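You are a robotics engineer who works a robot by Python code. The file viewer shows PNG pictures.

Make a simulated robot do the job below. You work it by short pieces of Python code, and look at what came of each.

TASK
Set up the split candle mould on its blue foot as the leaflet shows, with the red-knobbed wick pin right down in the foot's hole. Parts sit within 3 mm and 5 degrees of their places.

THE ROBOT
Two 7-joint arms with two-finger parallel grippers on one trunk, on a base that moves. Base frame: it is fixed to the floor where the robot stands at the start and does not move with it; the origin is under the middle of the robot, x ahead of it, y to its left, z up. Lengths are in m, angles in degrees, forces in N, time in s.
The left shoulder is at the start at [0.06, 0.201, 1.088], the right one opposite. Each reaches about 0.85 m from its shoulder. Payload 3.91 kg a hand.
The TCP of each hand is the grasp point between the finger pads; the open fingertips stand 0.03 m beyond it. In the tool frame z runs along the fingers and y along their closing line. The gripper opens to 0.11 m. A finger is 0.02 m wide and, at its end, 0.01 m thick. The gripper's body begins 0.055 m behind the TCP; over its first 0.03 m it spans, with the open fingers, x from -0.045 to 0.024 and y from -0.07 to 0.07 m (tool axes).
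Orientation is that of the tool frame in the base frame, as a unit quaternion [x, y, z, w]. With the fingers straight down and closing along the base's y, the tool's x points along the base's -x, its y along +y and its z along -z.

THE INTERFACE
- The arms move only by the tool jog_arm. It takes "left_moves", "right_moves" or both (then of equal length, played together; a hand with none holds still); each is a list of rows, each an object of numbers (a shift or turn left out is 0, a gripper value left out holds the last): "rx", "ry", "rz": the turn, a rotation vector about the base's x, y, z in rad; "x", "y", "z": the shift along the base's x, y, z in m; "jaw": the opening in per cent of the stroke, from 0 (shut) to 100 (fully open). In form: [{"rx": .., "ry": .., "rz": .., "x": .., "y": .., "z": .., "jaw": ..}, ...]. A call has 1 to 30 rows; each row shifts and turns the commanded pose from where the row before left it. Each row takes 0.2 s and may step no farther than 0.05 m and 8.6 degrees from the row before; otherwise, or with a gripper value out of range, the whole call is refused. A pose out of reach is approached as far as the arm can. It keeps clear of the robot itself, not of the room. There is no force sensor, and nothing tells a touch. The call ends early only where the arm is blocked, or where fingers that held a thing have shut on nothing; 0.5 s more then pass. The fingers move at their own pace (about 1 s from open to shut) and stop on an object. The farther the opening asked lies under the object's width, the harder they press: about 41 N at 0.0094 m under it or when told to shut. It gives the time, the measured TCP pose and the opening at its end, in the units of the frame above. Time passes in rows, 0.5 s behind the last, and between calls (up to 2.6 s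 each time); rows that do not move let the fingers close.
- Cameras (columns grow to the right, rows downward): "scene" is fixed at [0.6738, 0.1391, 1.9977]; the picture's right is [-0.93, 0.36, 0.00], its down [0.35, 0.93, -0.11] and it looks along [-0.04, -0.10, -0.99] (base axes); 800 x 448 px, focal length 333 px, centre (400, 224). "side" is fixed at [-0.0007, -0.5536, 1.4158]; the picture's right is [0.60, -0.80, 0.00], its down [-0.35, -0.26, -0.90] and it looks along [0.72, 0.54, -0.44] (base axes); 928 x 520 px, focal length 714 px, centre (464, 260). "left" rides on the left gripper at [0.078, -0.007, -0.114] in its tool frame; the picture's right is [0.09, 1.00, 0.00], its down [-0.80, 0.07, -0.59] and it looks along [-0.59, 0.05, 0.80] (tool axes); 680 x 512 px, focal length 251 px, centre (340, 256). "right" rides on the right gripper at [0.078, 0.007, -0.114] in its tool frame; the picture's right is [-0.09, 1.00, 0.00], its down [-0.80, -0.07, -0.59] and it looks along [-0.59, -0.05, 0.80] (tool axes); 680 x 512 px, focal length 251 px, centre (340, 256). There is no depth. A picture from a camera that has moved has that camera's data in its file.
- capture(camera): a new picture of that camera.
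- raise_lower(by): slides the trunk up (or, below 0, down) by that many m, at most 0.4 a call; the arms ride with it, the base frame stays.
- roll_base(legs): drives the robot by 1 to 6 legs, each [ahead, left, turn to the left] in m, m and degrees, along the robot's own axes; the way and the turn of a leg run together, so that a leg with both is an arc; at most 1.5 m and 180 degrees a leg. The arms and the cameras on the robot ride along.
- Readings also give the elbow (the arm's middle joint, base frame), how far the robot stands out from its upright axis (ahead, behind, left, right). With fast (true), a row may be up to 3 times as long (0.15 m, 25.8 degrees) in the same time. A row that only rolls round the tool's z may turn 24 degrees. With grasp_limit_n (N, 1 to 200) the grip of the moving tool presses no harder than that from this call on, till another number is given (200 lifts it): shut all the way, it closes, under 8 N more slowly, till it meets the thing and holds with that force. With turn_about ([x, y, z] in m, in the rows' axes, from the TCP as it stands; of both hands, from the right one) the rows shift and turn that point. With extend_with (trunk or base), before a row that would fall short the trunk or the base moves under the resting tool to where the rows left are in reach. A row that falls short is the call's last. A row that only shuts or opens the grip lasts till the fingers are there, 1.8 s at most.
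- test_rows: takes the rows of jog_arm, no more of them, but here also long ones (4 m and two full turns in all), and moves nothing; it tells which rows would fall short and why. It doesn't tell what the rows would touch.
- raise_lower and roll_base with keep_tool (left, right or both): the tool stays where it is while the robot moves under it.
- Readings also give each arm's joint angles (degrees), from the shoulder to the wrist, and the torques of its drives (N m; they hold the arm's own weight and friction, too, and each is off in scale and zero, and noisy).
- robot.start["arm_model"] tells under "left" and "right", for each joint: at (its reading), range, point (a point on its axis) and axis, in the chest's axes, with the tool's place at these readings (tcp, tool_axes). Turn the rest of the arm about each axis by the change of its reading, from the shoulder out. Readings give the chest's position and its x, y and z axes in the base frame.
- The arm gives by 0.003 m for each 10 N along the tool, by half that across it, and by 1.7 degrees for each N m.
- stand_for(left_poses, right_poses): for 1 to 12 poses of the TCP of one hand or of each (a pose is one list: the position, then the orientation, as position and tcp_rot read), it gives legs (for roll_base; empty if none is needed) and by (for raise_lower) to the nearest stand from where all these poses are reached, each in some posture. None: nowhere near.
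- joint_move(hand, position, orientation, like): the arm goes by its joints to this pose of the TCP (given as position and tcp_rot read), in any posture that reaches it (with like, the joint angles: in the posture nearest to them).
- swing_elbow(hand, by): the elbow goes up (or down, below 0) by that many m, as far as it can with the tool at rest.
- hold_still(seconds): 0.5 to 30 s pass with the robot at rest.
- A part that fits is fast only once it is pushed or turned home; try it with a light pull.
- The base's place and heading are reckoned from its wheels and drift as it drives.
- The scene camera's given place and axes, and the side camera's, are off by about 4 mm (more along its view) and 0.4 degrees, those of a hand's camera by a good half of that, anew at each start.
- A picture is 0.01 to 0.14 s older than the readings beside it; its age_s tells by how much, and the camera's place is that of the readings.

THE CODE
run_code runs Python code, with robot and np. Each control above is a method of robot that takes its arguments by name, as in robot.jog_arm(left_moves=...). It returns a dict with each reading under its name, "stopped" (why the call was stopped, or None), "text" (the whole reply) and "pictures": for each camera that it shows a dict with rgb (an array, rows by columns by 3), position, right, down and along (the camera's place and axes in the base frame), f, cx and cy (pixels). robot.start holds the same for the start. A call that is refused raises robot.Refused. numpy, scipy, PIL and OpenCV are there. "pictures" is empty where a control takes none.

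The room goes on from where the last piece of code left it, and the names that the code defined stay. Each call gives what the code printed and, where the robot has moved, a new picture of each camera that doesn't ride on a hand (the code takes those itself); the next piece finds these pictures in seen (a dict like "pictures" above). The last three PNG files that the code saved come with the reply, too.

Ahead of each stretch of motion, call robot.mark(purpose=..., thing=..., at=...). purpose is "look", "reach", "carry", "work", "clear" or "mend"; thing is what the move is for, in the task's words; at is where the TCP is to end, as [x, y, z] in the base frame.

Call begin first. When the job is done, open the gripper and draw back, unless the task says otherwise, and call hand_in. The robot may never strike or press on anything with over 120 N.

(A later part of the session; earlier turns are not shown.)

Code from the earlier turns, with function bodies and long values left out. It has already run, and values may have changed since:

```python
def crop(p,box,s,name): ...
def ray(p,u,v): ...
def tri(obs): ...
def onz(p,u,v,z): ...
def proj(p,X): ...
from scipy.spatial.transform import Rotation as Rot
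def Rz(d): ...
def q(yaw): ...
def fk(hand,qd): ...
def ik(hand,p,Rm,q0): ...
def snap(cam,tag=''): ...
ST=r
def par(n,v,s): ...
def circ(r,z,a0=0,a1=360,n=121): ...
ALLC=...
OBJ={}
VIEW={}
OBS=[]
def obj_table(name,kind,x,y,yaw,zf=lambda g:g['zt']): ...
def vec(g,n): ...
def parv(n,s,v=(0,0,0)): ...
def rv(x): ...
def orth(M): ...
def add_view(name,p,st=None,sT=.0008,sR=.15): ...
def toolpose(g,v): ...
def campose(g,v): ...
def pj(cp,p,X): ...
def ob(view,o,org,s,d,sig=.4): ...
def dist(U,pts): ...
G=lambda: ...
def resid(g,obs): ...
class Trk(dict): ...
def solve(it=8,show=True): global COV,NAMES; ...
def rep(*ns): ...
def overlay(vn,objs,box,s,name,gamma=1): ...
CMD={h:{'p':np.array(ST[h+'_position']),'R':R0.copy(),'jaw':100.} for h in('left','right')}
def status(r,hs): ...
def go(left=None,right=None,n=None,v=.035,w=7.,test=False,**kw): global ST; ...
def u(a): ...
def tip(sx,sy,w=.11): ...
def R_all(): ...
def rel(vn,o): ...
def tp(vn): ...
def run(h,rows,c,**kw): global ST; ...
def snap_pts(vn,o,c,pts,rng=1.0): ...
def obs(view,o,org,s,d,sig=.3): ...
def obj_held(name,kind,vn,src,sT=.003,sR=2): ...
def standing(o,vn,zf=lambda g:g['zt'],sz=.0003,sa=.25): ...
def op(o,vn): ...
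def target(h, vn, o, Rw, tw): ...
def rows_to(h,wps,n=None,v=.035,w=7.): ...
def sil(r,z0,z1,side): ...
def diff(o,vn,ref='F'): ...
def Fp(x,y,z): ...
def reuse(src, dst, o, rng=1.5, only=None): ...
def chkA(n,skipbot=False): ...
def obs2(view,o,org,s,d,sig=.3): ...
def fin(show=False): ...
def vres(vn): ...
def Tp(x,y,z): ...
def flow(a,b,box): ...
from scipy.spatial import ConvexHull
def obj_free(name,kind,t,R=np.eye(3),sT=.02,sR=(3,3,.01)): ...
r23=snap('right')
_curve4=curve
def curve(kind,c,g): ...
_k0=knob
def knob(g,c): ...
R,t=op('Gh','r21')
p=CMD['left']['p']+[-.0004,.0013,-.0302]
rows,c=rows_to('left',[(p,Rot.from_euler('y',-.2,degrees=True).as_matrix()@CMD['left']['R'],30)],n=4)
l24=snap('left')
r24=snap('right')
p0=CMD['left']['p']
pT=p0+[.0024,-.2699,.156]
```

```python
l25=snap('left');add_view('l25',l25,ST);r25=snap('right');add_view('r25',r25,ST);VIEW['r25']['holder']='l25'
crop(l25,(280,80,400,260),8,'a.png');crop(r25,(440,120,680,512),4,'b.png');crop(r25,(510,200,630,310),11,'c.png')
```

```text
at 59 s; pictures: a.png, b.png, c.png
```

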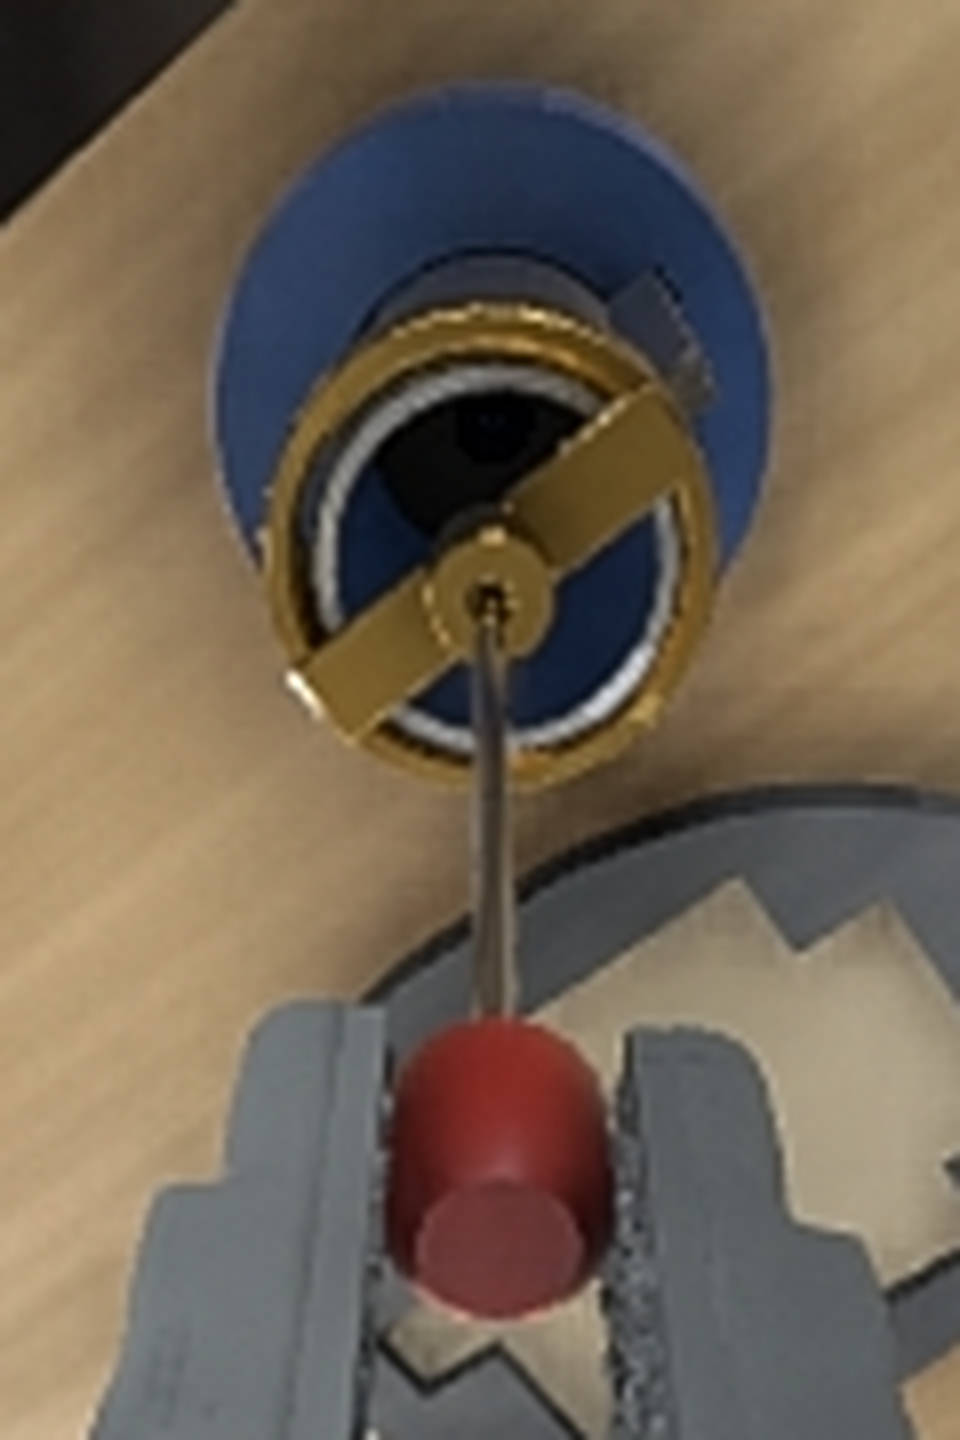

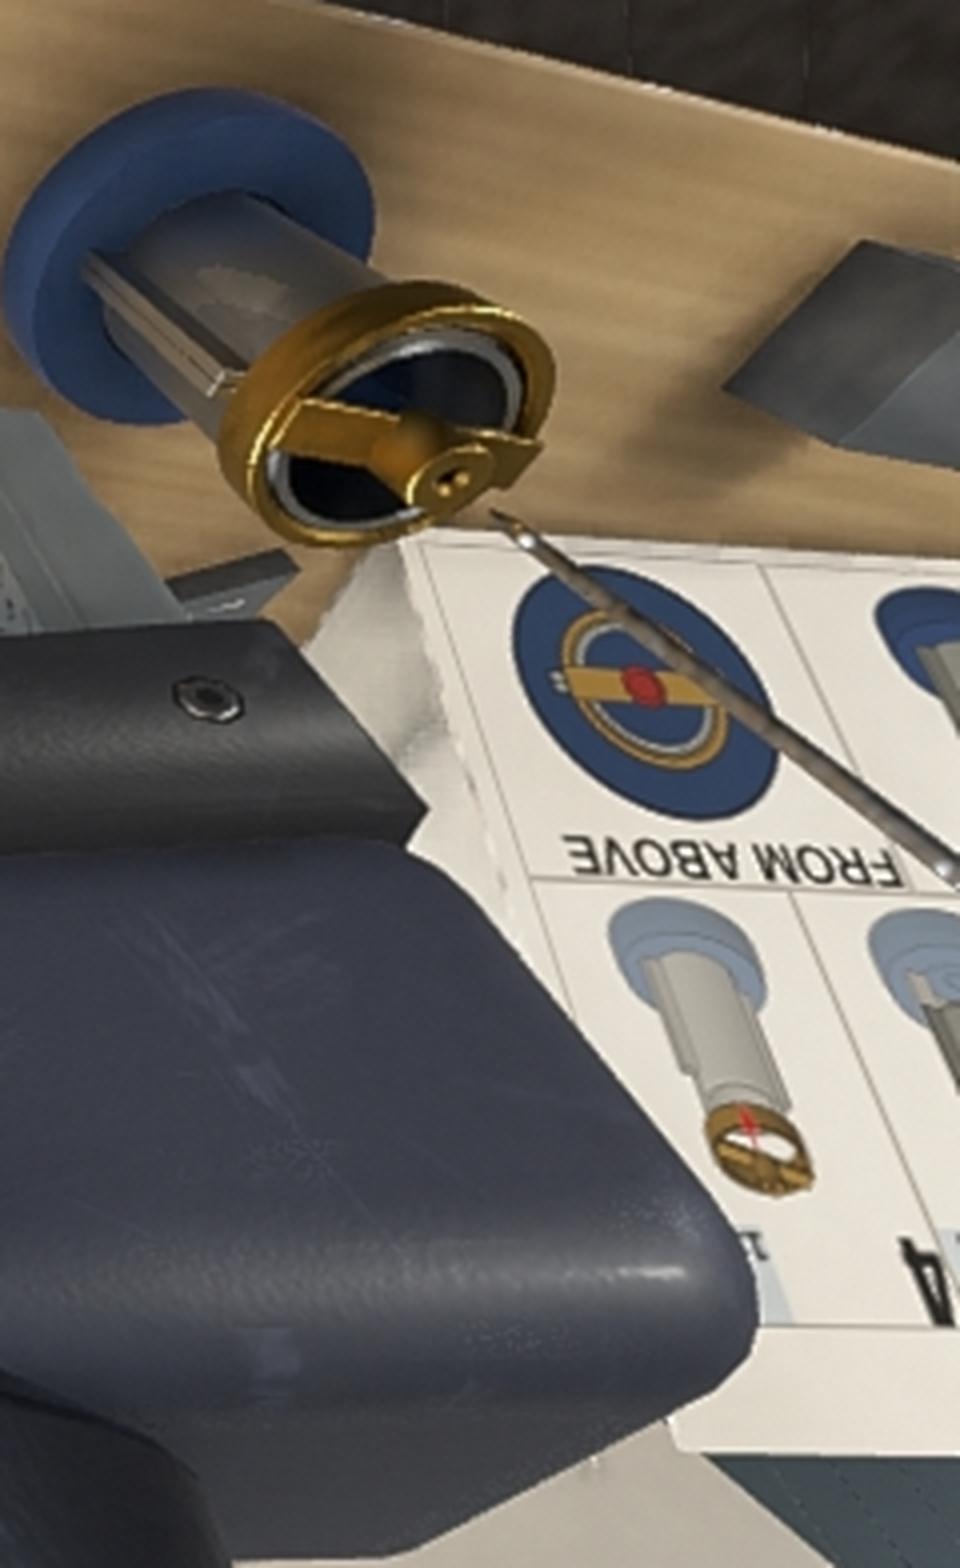

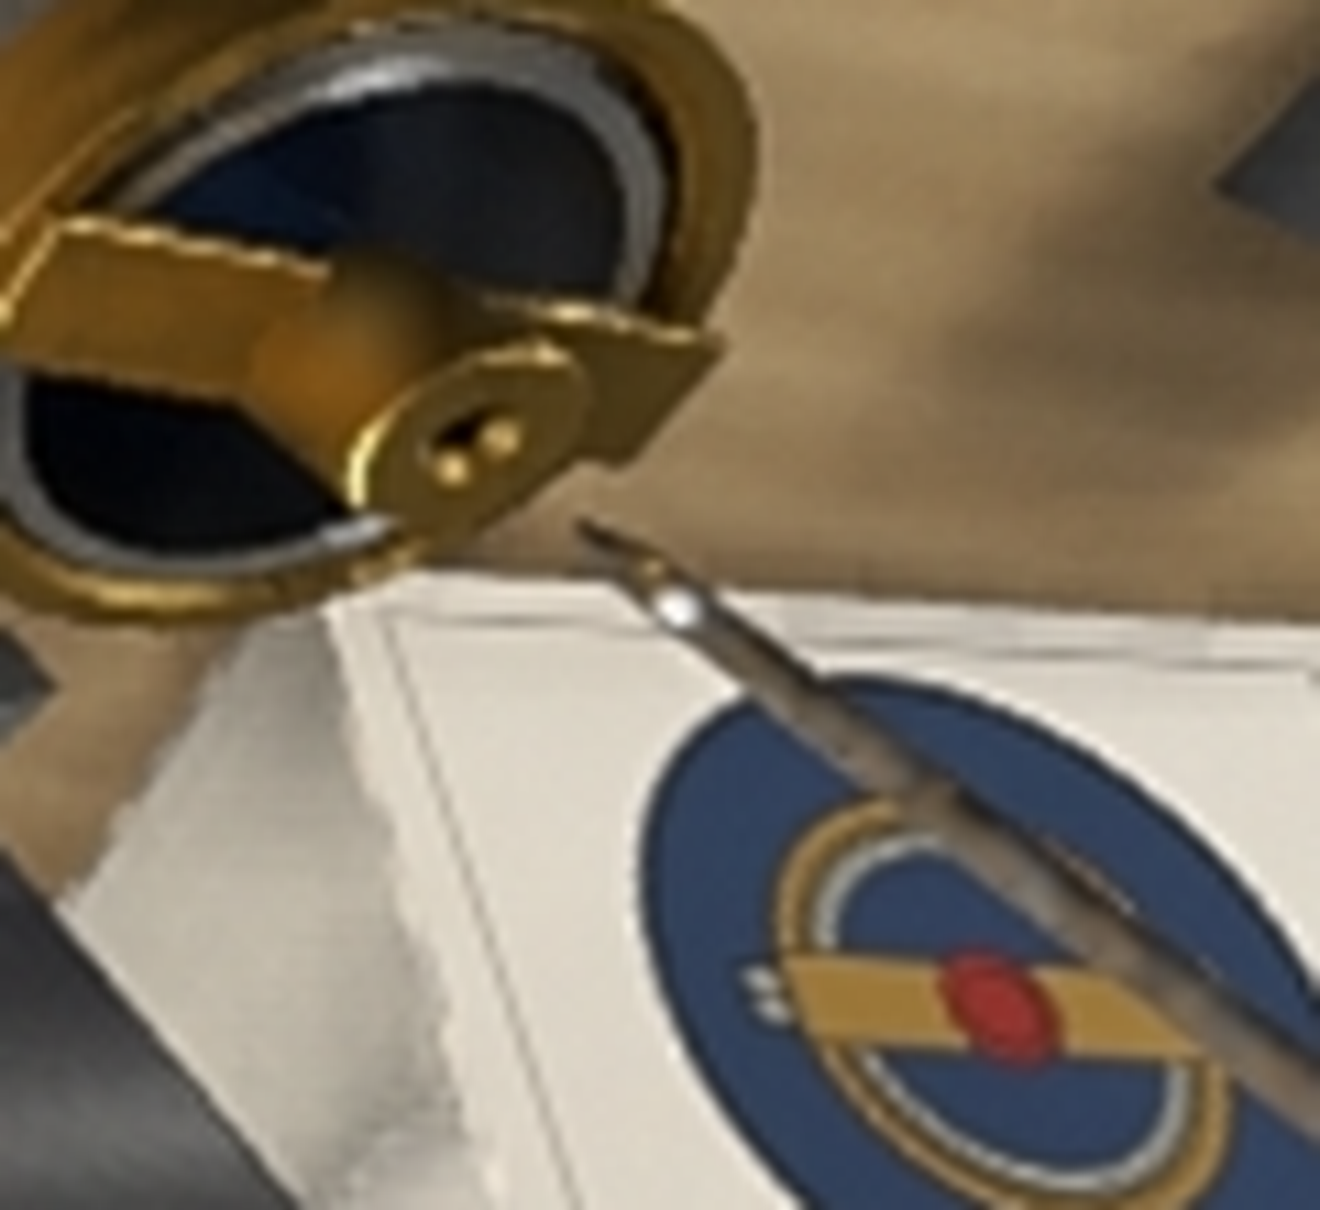

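```python
obj_held('Ph','pin','l24','P',.004,(3,3,.01))
obs2('l25','Ph',(280,80),8,{knob:[(460,1022),(415,1060),(392,1115),(420,1290),(470,1316),(520,1319),(580,1290),(605,1115),(585,1062),(545,1025)],'kt':[(415,1245),(445,1195),(500,1178),(555,1195),(584,1245)]})
ob('l25','Ph',(280,80),8,{'axis':[(489,680),(492,810),(494,900),(497,1000)]},.25)
obs2('l25','Gp',(280,80),8,{'to':[(272,480),(262,570),(275,640),(390,768),(440,786),(550,786),(640,740),(700,650),(719,550),(700,450),(320,380)],'hub':[(423,597),(445,548),(490,531),(535,550),(555,597),(535,643)],'bc--':(283,675),'bc+-':(345,745),'bc++':(690,472),'bc-+':(645,384)})
obs2('l25','T',(280,80),8,{'ti':[(337,560),(355,475),(410,412),(490,390),(560,402),(658,560),(635,650),(570,715),(440,720)]})
obs2('l25','F',(280,80),8,{'top':[(235,280),(212,390),(225,500),(775,400),(758,510),(755,290)],'bot':[(400,96),(490,78),(590,94)]})
d=flow(r23,r25,(480,180,590,250))*7;d2=flow(r23,r25,(445,135,540,200))*7;print(d,d2)
for o in [o for o in OBS if o[0]=='r23']:OBS.append(('r25',o[1],o[2],o[3]+(d2 if o[1]=='F' else d)/7,o[4]))
ob('r25','Ph',(510,200),11,{'tip':(574,518),'axis':[(730,648),(900,785),(1260,1075)]},.3)
ob('r25','Ph',(440,120),4,{'axis':[(820,764),(900,829)]},.3)
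fin()
for v in('l25','r25'):print(v);vres(v)
rep('pL','kH','kcz2');tp('l25');op('Ph','l25');print(rel('l25','Ph'))
OBJ['tip']=('pin',lambda g,v:(lambda R,t:(R,t-R[:,2]*g['pL']))(*OBJ['Ph'][1](g,v)))
OBJ['hub']=('ring',lambda g,v:(lambda R,t:(np.eye(3),t+R[:,2]*g['rhH']))(*OBJ['Gp'][1](g,v)))
diff('tip','l25','hub');op('hub','l25');op('F','l25')
overlay('r25',['Gp','Ph'],(520,210,680,350),8,'a.png')
```

```text
[0.77 5.39] [-5.53  2.52]
l25
   Gp to [-0.1 -0.1 -0.1 -0.2 -0.2  0.5  0.2 -0.2  0.1  0.4  1.1]
   Gp hub [ 0.3 -0.4  0.7  0.1  0.   0. ]
   Gp bc-- [-0.9  0.5]
   Gp bc++ [-1.5  0.3]
r25
   Gp hub [-0.   0.2  0.3 -0.4  0.7  1.4]
   Gp bc++ [ 1.  -0.4]
   T ti [-0.2 -0.1 -0.2  0.1  0.5 -0.3  0.9 -0.  -0.1]
   F bot [-0.2 -0.3 -0.1  0.7  0.5  0.2]
   F top [-0.3 -0.6 -0.8  0.2 -0.1 -0.3]
   Ph axis [-0.1 -0.5 -1.3]
   Ph axis [0.7 0.1]
pL=0.1418(0.0011)  kH=0.0219(0.0008)  kcz2=0.0020(0.0008)
tool est [ 0.6804 -0.0038  1.1963] yaw,tilts [-46.1151   0.0424   0.0081]
Ph pos [ 0.6806 -0.0039  1.1624] yaw -0.10 lean [0.01 0.27]
(array([[-0.6944,  0.7195,  0.0038],
       [ 0.7195,  0.6944,  0.003 ],
       [-0.0005,  0.0049, -1.    ]]), array([-0.0001,  0.0001,  0.0339]))
tip in hub mm/yaw/lean [-0.01 -0.14 11.92 -0.1   0.01  0.27] +- [0.19 0.27 0.41 0.14 0.14 0.16]
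hub pos [ 0.6805 -0.0044  1.0087] yaw 0.00 lean [0. 0.]
F pos [ 0.681  -0.0035  0.8622] yaw -4.29 lean [ 0. -0.]
at 59 s; pictures: a.png
```

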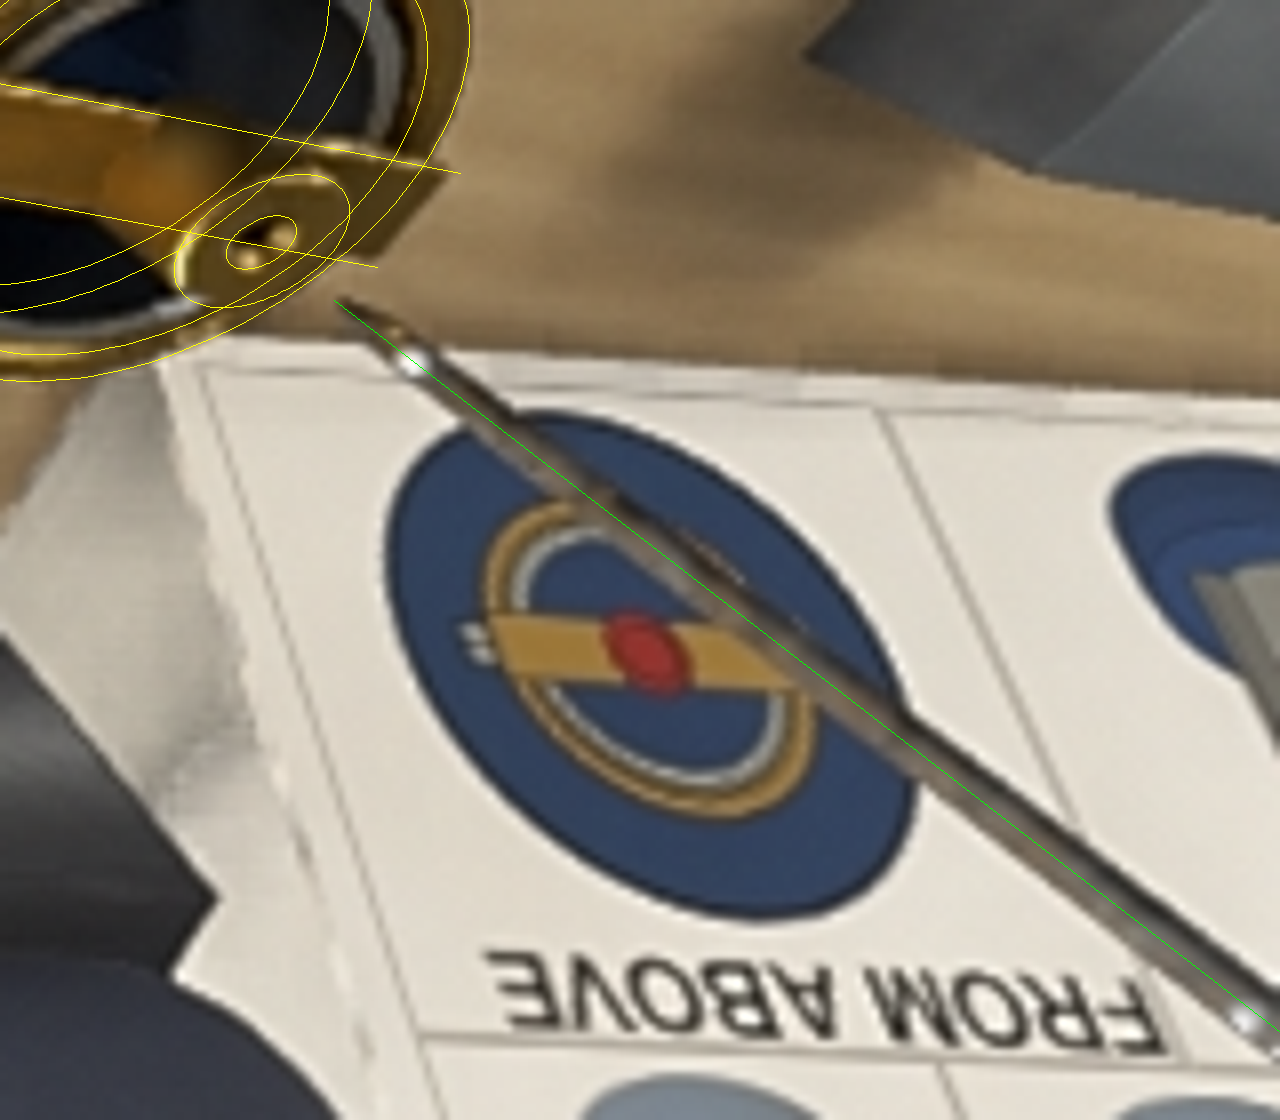

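```python
PIN0=CMD['left']['p'].copy();RPIN0=CMD['left']['R'].copy()
robot.mark(purpose="work",thing="red-knobbed wick pin",at=[float(x) for x in PIN0+[-.0001,-.0005,-.1537]])
go(left=[(PIN0+[0,-.0001,-.036],None,None)],n=7)
l26=snap('left');add_view('l26',l26,ST);r26=snap('right');add_view('r26',r26,ST);VIEW['r26']['holder']='l26'
crop(l26,(280,80,400,260),7,'a.png');crop(r26,(440,120,680,360),5,'b.png')
```

```text
t 60.6 stopped None chest [0.2295, -0.0202, 1.086]
left cmd [ 0.6822 -0.0026  1.1602] read-cmd mm [-2.6  0.2 -0.3] deg [ 0.15  0.26 -0.16] w 0.0168
   q [-22.7, 32.1, 18.5, 75.7, -25.1, 87.5, -2.3] tau [-5.07, -9.41, 3.65, -7.43, -0.05, -0.07, -0.04]
at 61 s; pictures: scene, side, a.png, b.png
```

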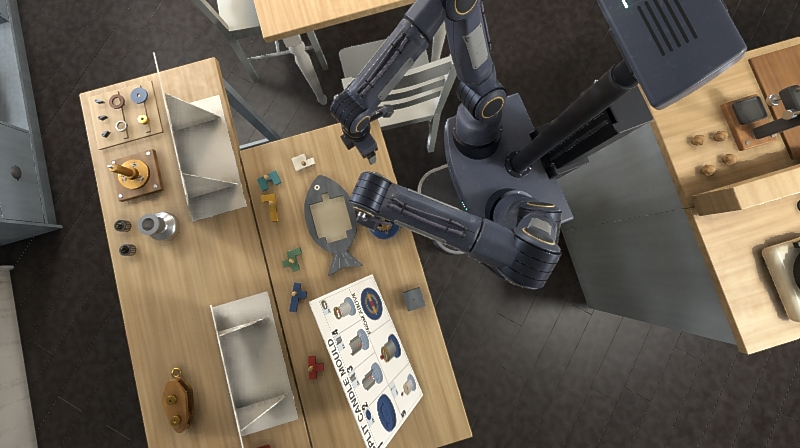

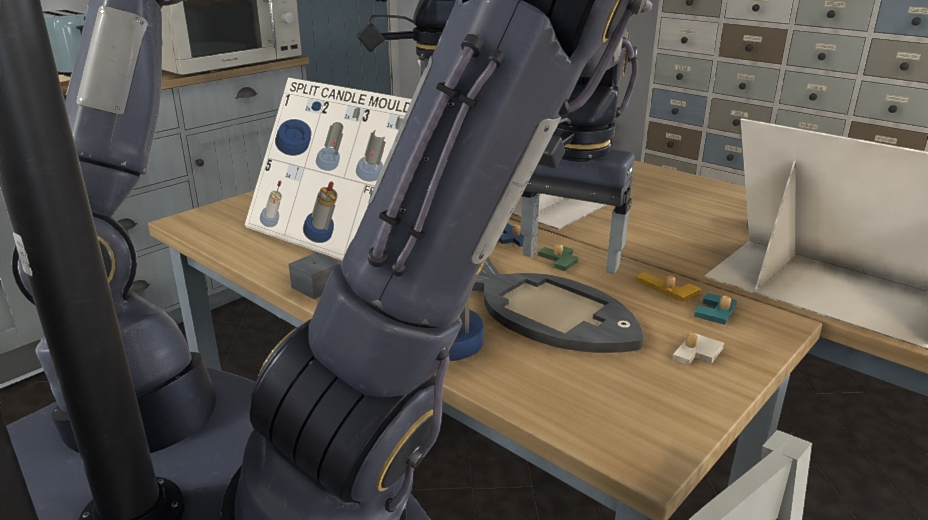

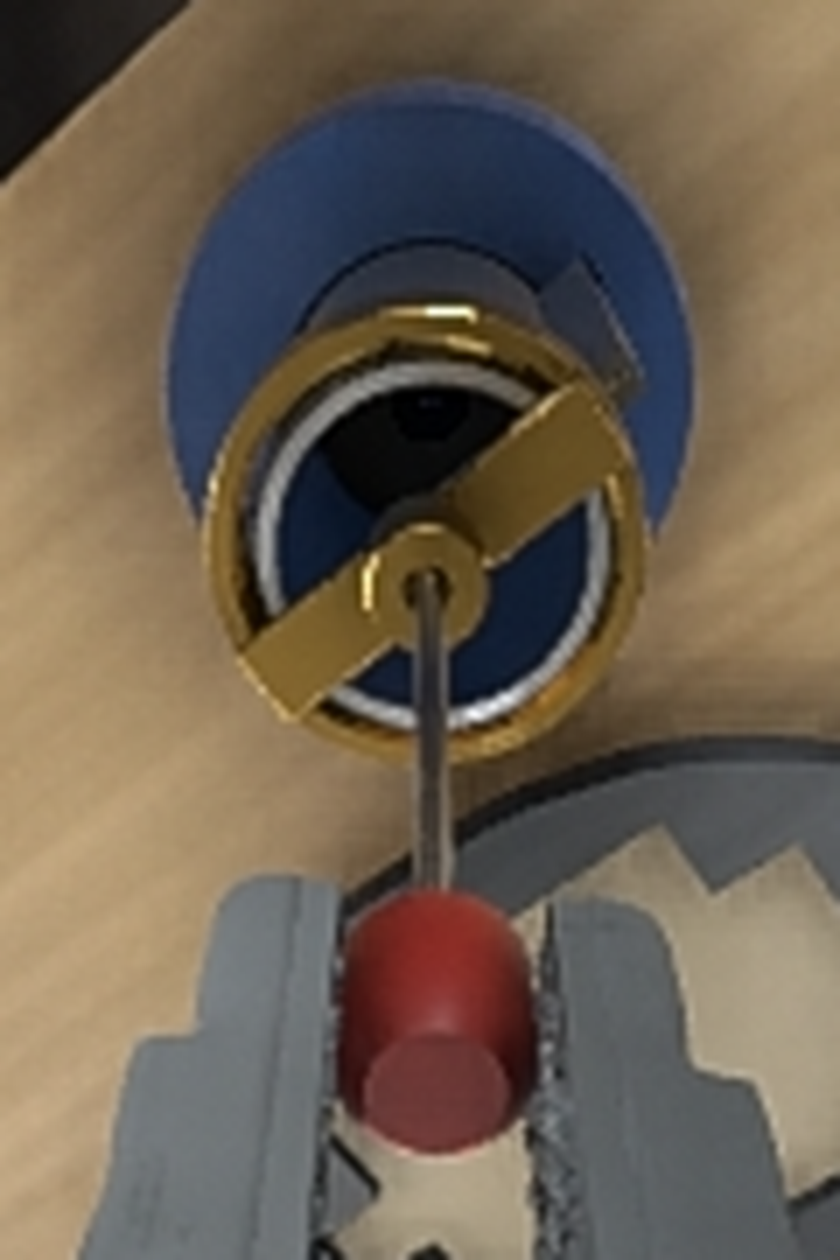

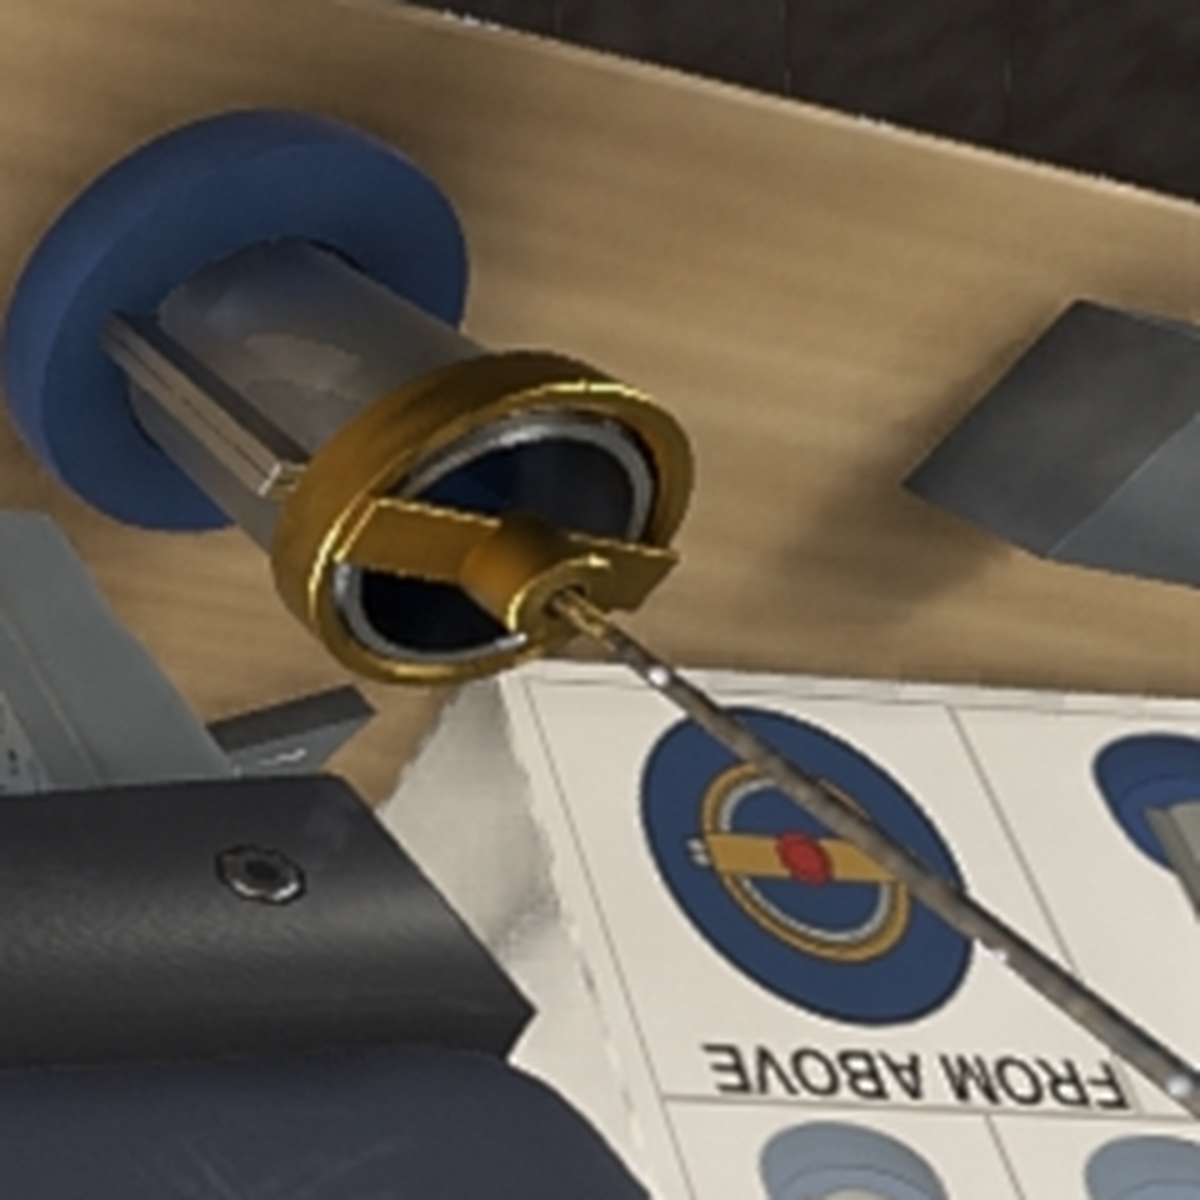

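```python
R1=rv([.4,-.12,0])@RPIN0
p0=CMD['left']['p'];pT=PIN0+[-.0001,-.0007,-.1490]
steps=np.array([5,10,13,14,14,14,12,10,7,5,4,3,2.]);steps/=steps.sum();dr=Rot.from_matrix(R1@CMD['left']['R'].T).as_rotvec()
rows=[dict(zip(['x','y','z','rx','ry','rz'],map(float,np.r_[pT-p0,dr]*s))) for s in steps]
run('left',rows,{'p':pT,'R':R1,'jaw':0.})
l27=snap('left');add_view('l27',l27,ST);r27=snap('right');add_view('r27',r27,ST);VIEW['r27']['holder']='l27'
crop(l27,(260,80,420,280),7,'a.png');crop(r27,(440,120,660,320),6,'b.png')
print(flow(l26,l27,(330,215,356,243)))
```

```text
t 63.5 stopped None chest [0.2296, -0.0202, 1.086]
left cmd [ 0.6821 -0.0032  1.0472] read-cmd mm [-2.9 -0.7 -0.6] deg [ 0.22  0.31 -0.15] w 0.0168
   q [-20.0, 36.9, 15.6, 89.5, -28.5, 69.2, 1.1] tau [-5.35, -9.92, 4.03, -6.65, 0.04, -0.04, 0.0]
[ 0.06 -0.81]
at 64 s; pictures: scene, side, a.png, b.png
```

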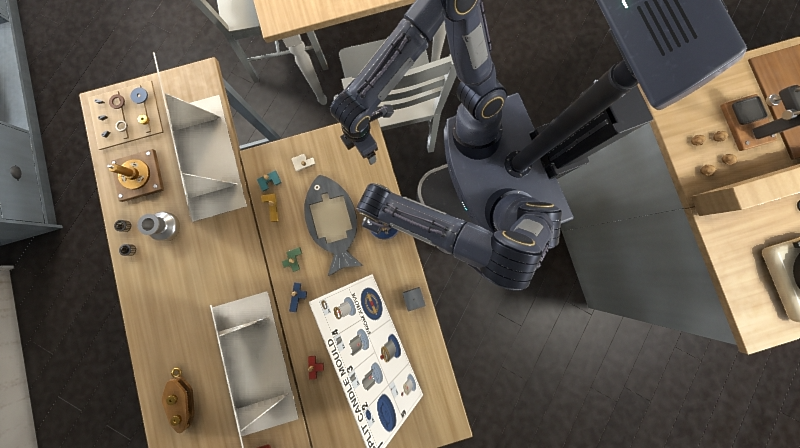

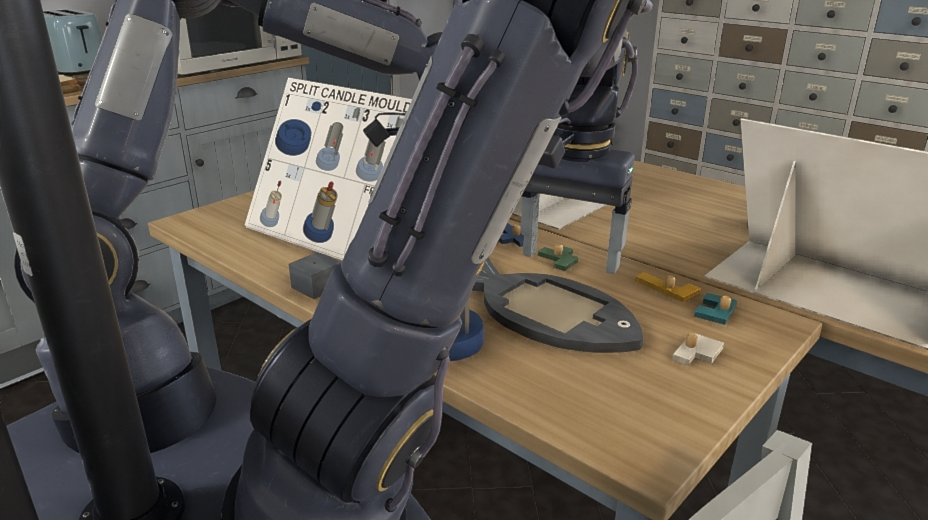

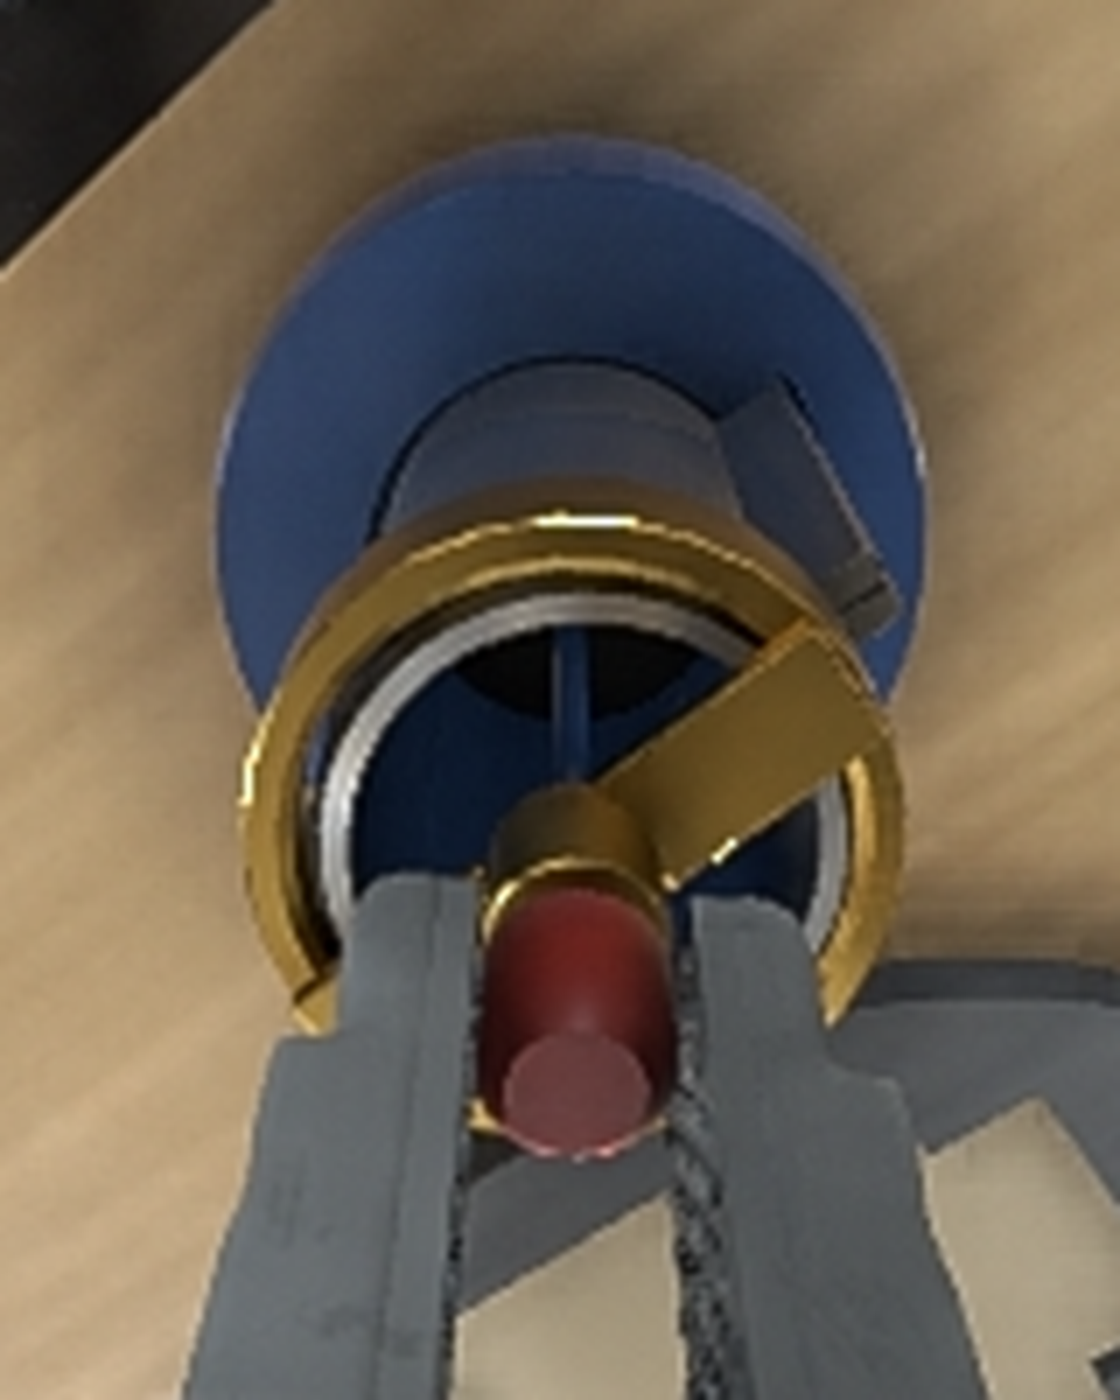

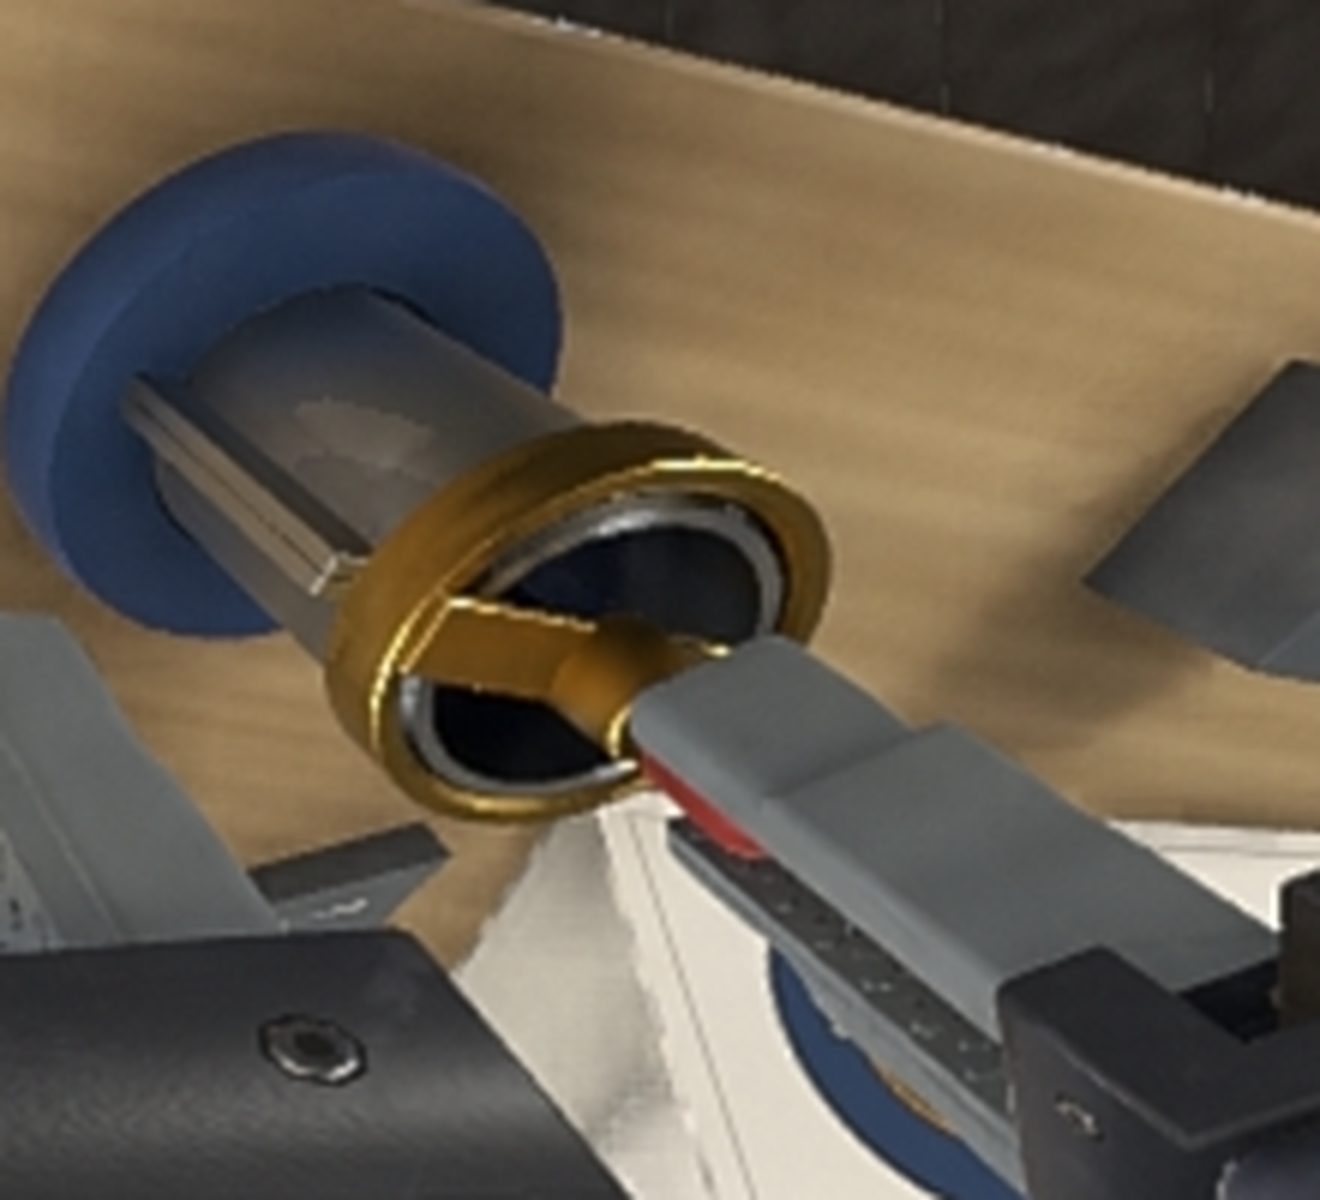

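```python
go(left=[(CMD['left']['p']+[0,0,-.006],None,None)],n=4)
l28=snap('left');add_view('l28',l28,ST);r28=snap('right');add_view('r28',r28,ST);VIEW['r28']['holder']='l28'
crop(l28,(260,80,420,280),7,'a.png');crop(r28,(440,120,660,320),6,'b.png')
```

```text
t 64.4 stopped None chest [0.2295, -0.0203, 1.086]
left cmd [ 0.6821 -0.0032  1.0412] read-cmd mm [-1.5  0.   1.3] deg [ 0.07  0.25 -0.15] w 0.0168
   q [-19.9, 37.3, 15.5, 89.8, -28.7, 68.5, 1.2] tau [-5.11, -9.98, 3.88, -6.52, 0.03, 0.06, -0.04]
at 64 s; pictures: scene, side, a.png, b.png
```

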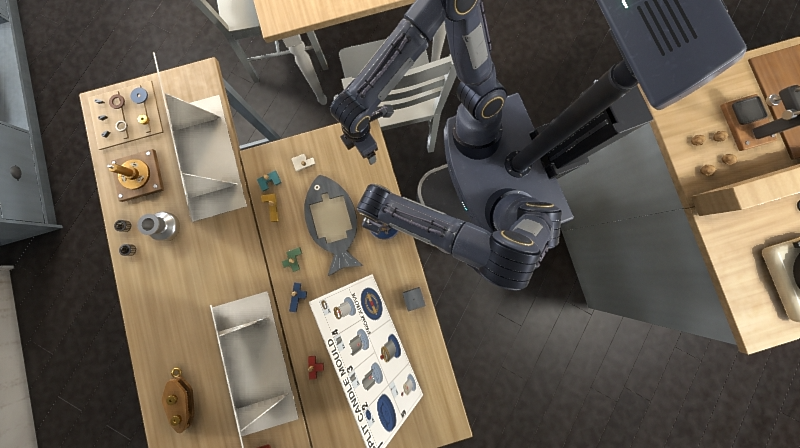

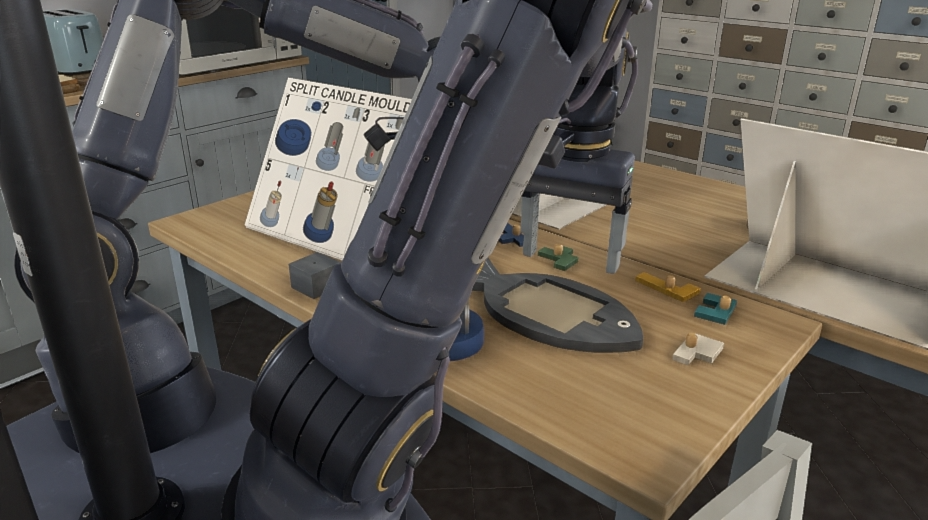

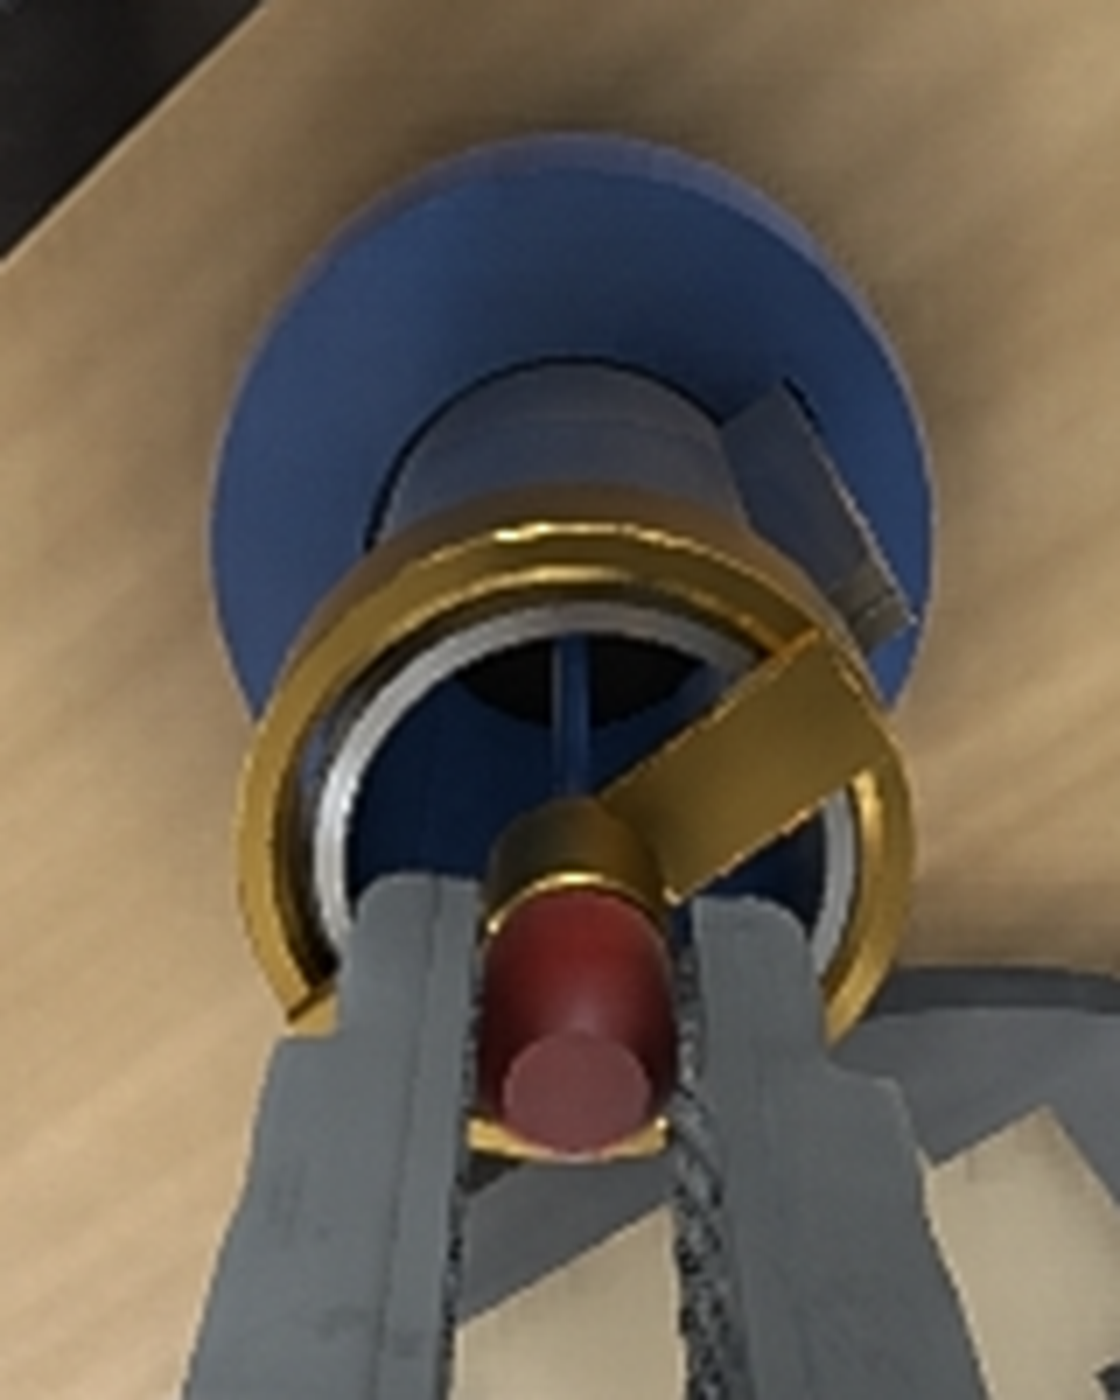

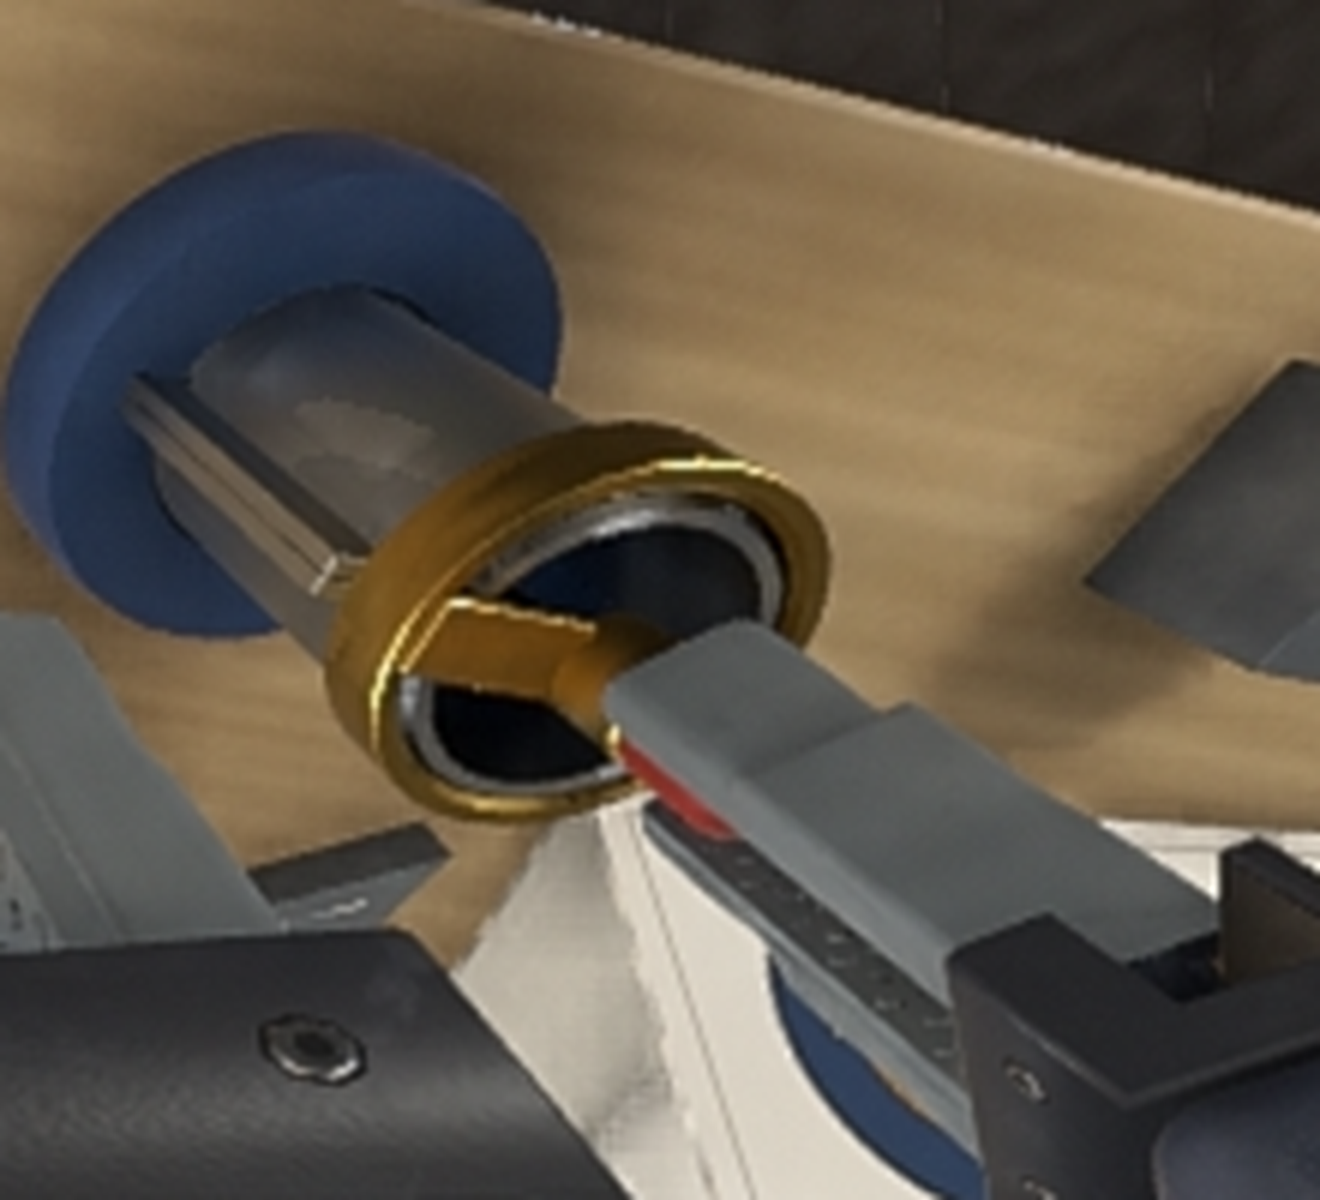

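```python
go(left=[(CMD['left']['p']+[0,0,-.0022],None,None)],n=2)
l29=snap('left');r29=snap('right')
print('finger shift px',flow(r27,r28,(560,238,620,285)),flow(r28,r29,(556,235,616,282)),'knob in hand',flow(l28,l29,(333,212,352,240)))
crop(l29,(260,80,420,280),6,'a.png');crop(r29,(440,120,660,320),5,'b.png')
```

```text
t 65.0 stopped None chest [0.2292, -0.0202, 1.0861]
left cmd [ 0.6821 -0.0032  1.039 ] read-cmd mm [-1.5  0.   3.4] deg [ 0.07  0.25 -0.15] w 0.0168
   q [-19.8, 37.4, 15.5, 89.8, -28.7, 68.4, 1.2] tau [-4.68, -7.63, 3.12, -5.02, 0.01, -0.44, -0.03]
finger shift px [-1.07 -0.13] [-0.24  0.22] knob in hand [-0.08  0.21]
at 65 s; pictures: scene, side, a.png, b.png
```

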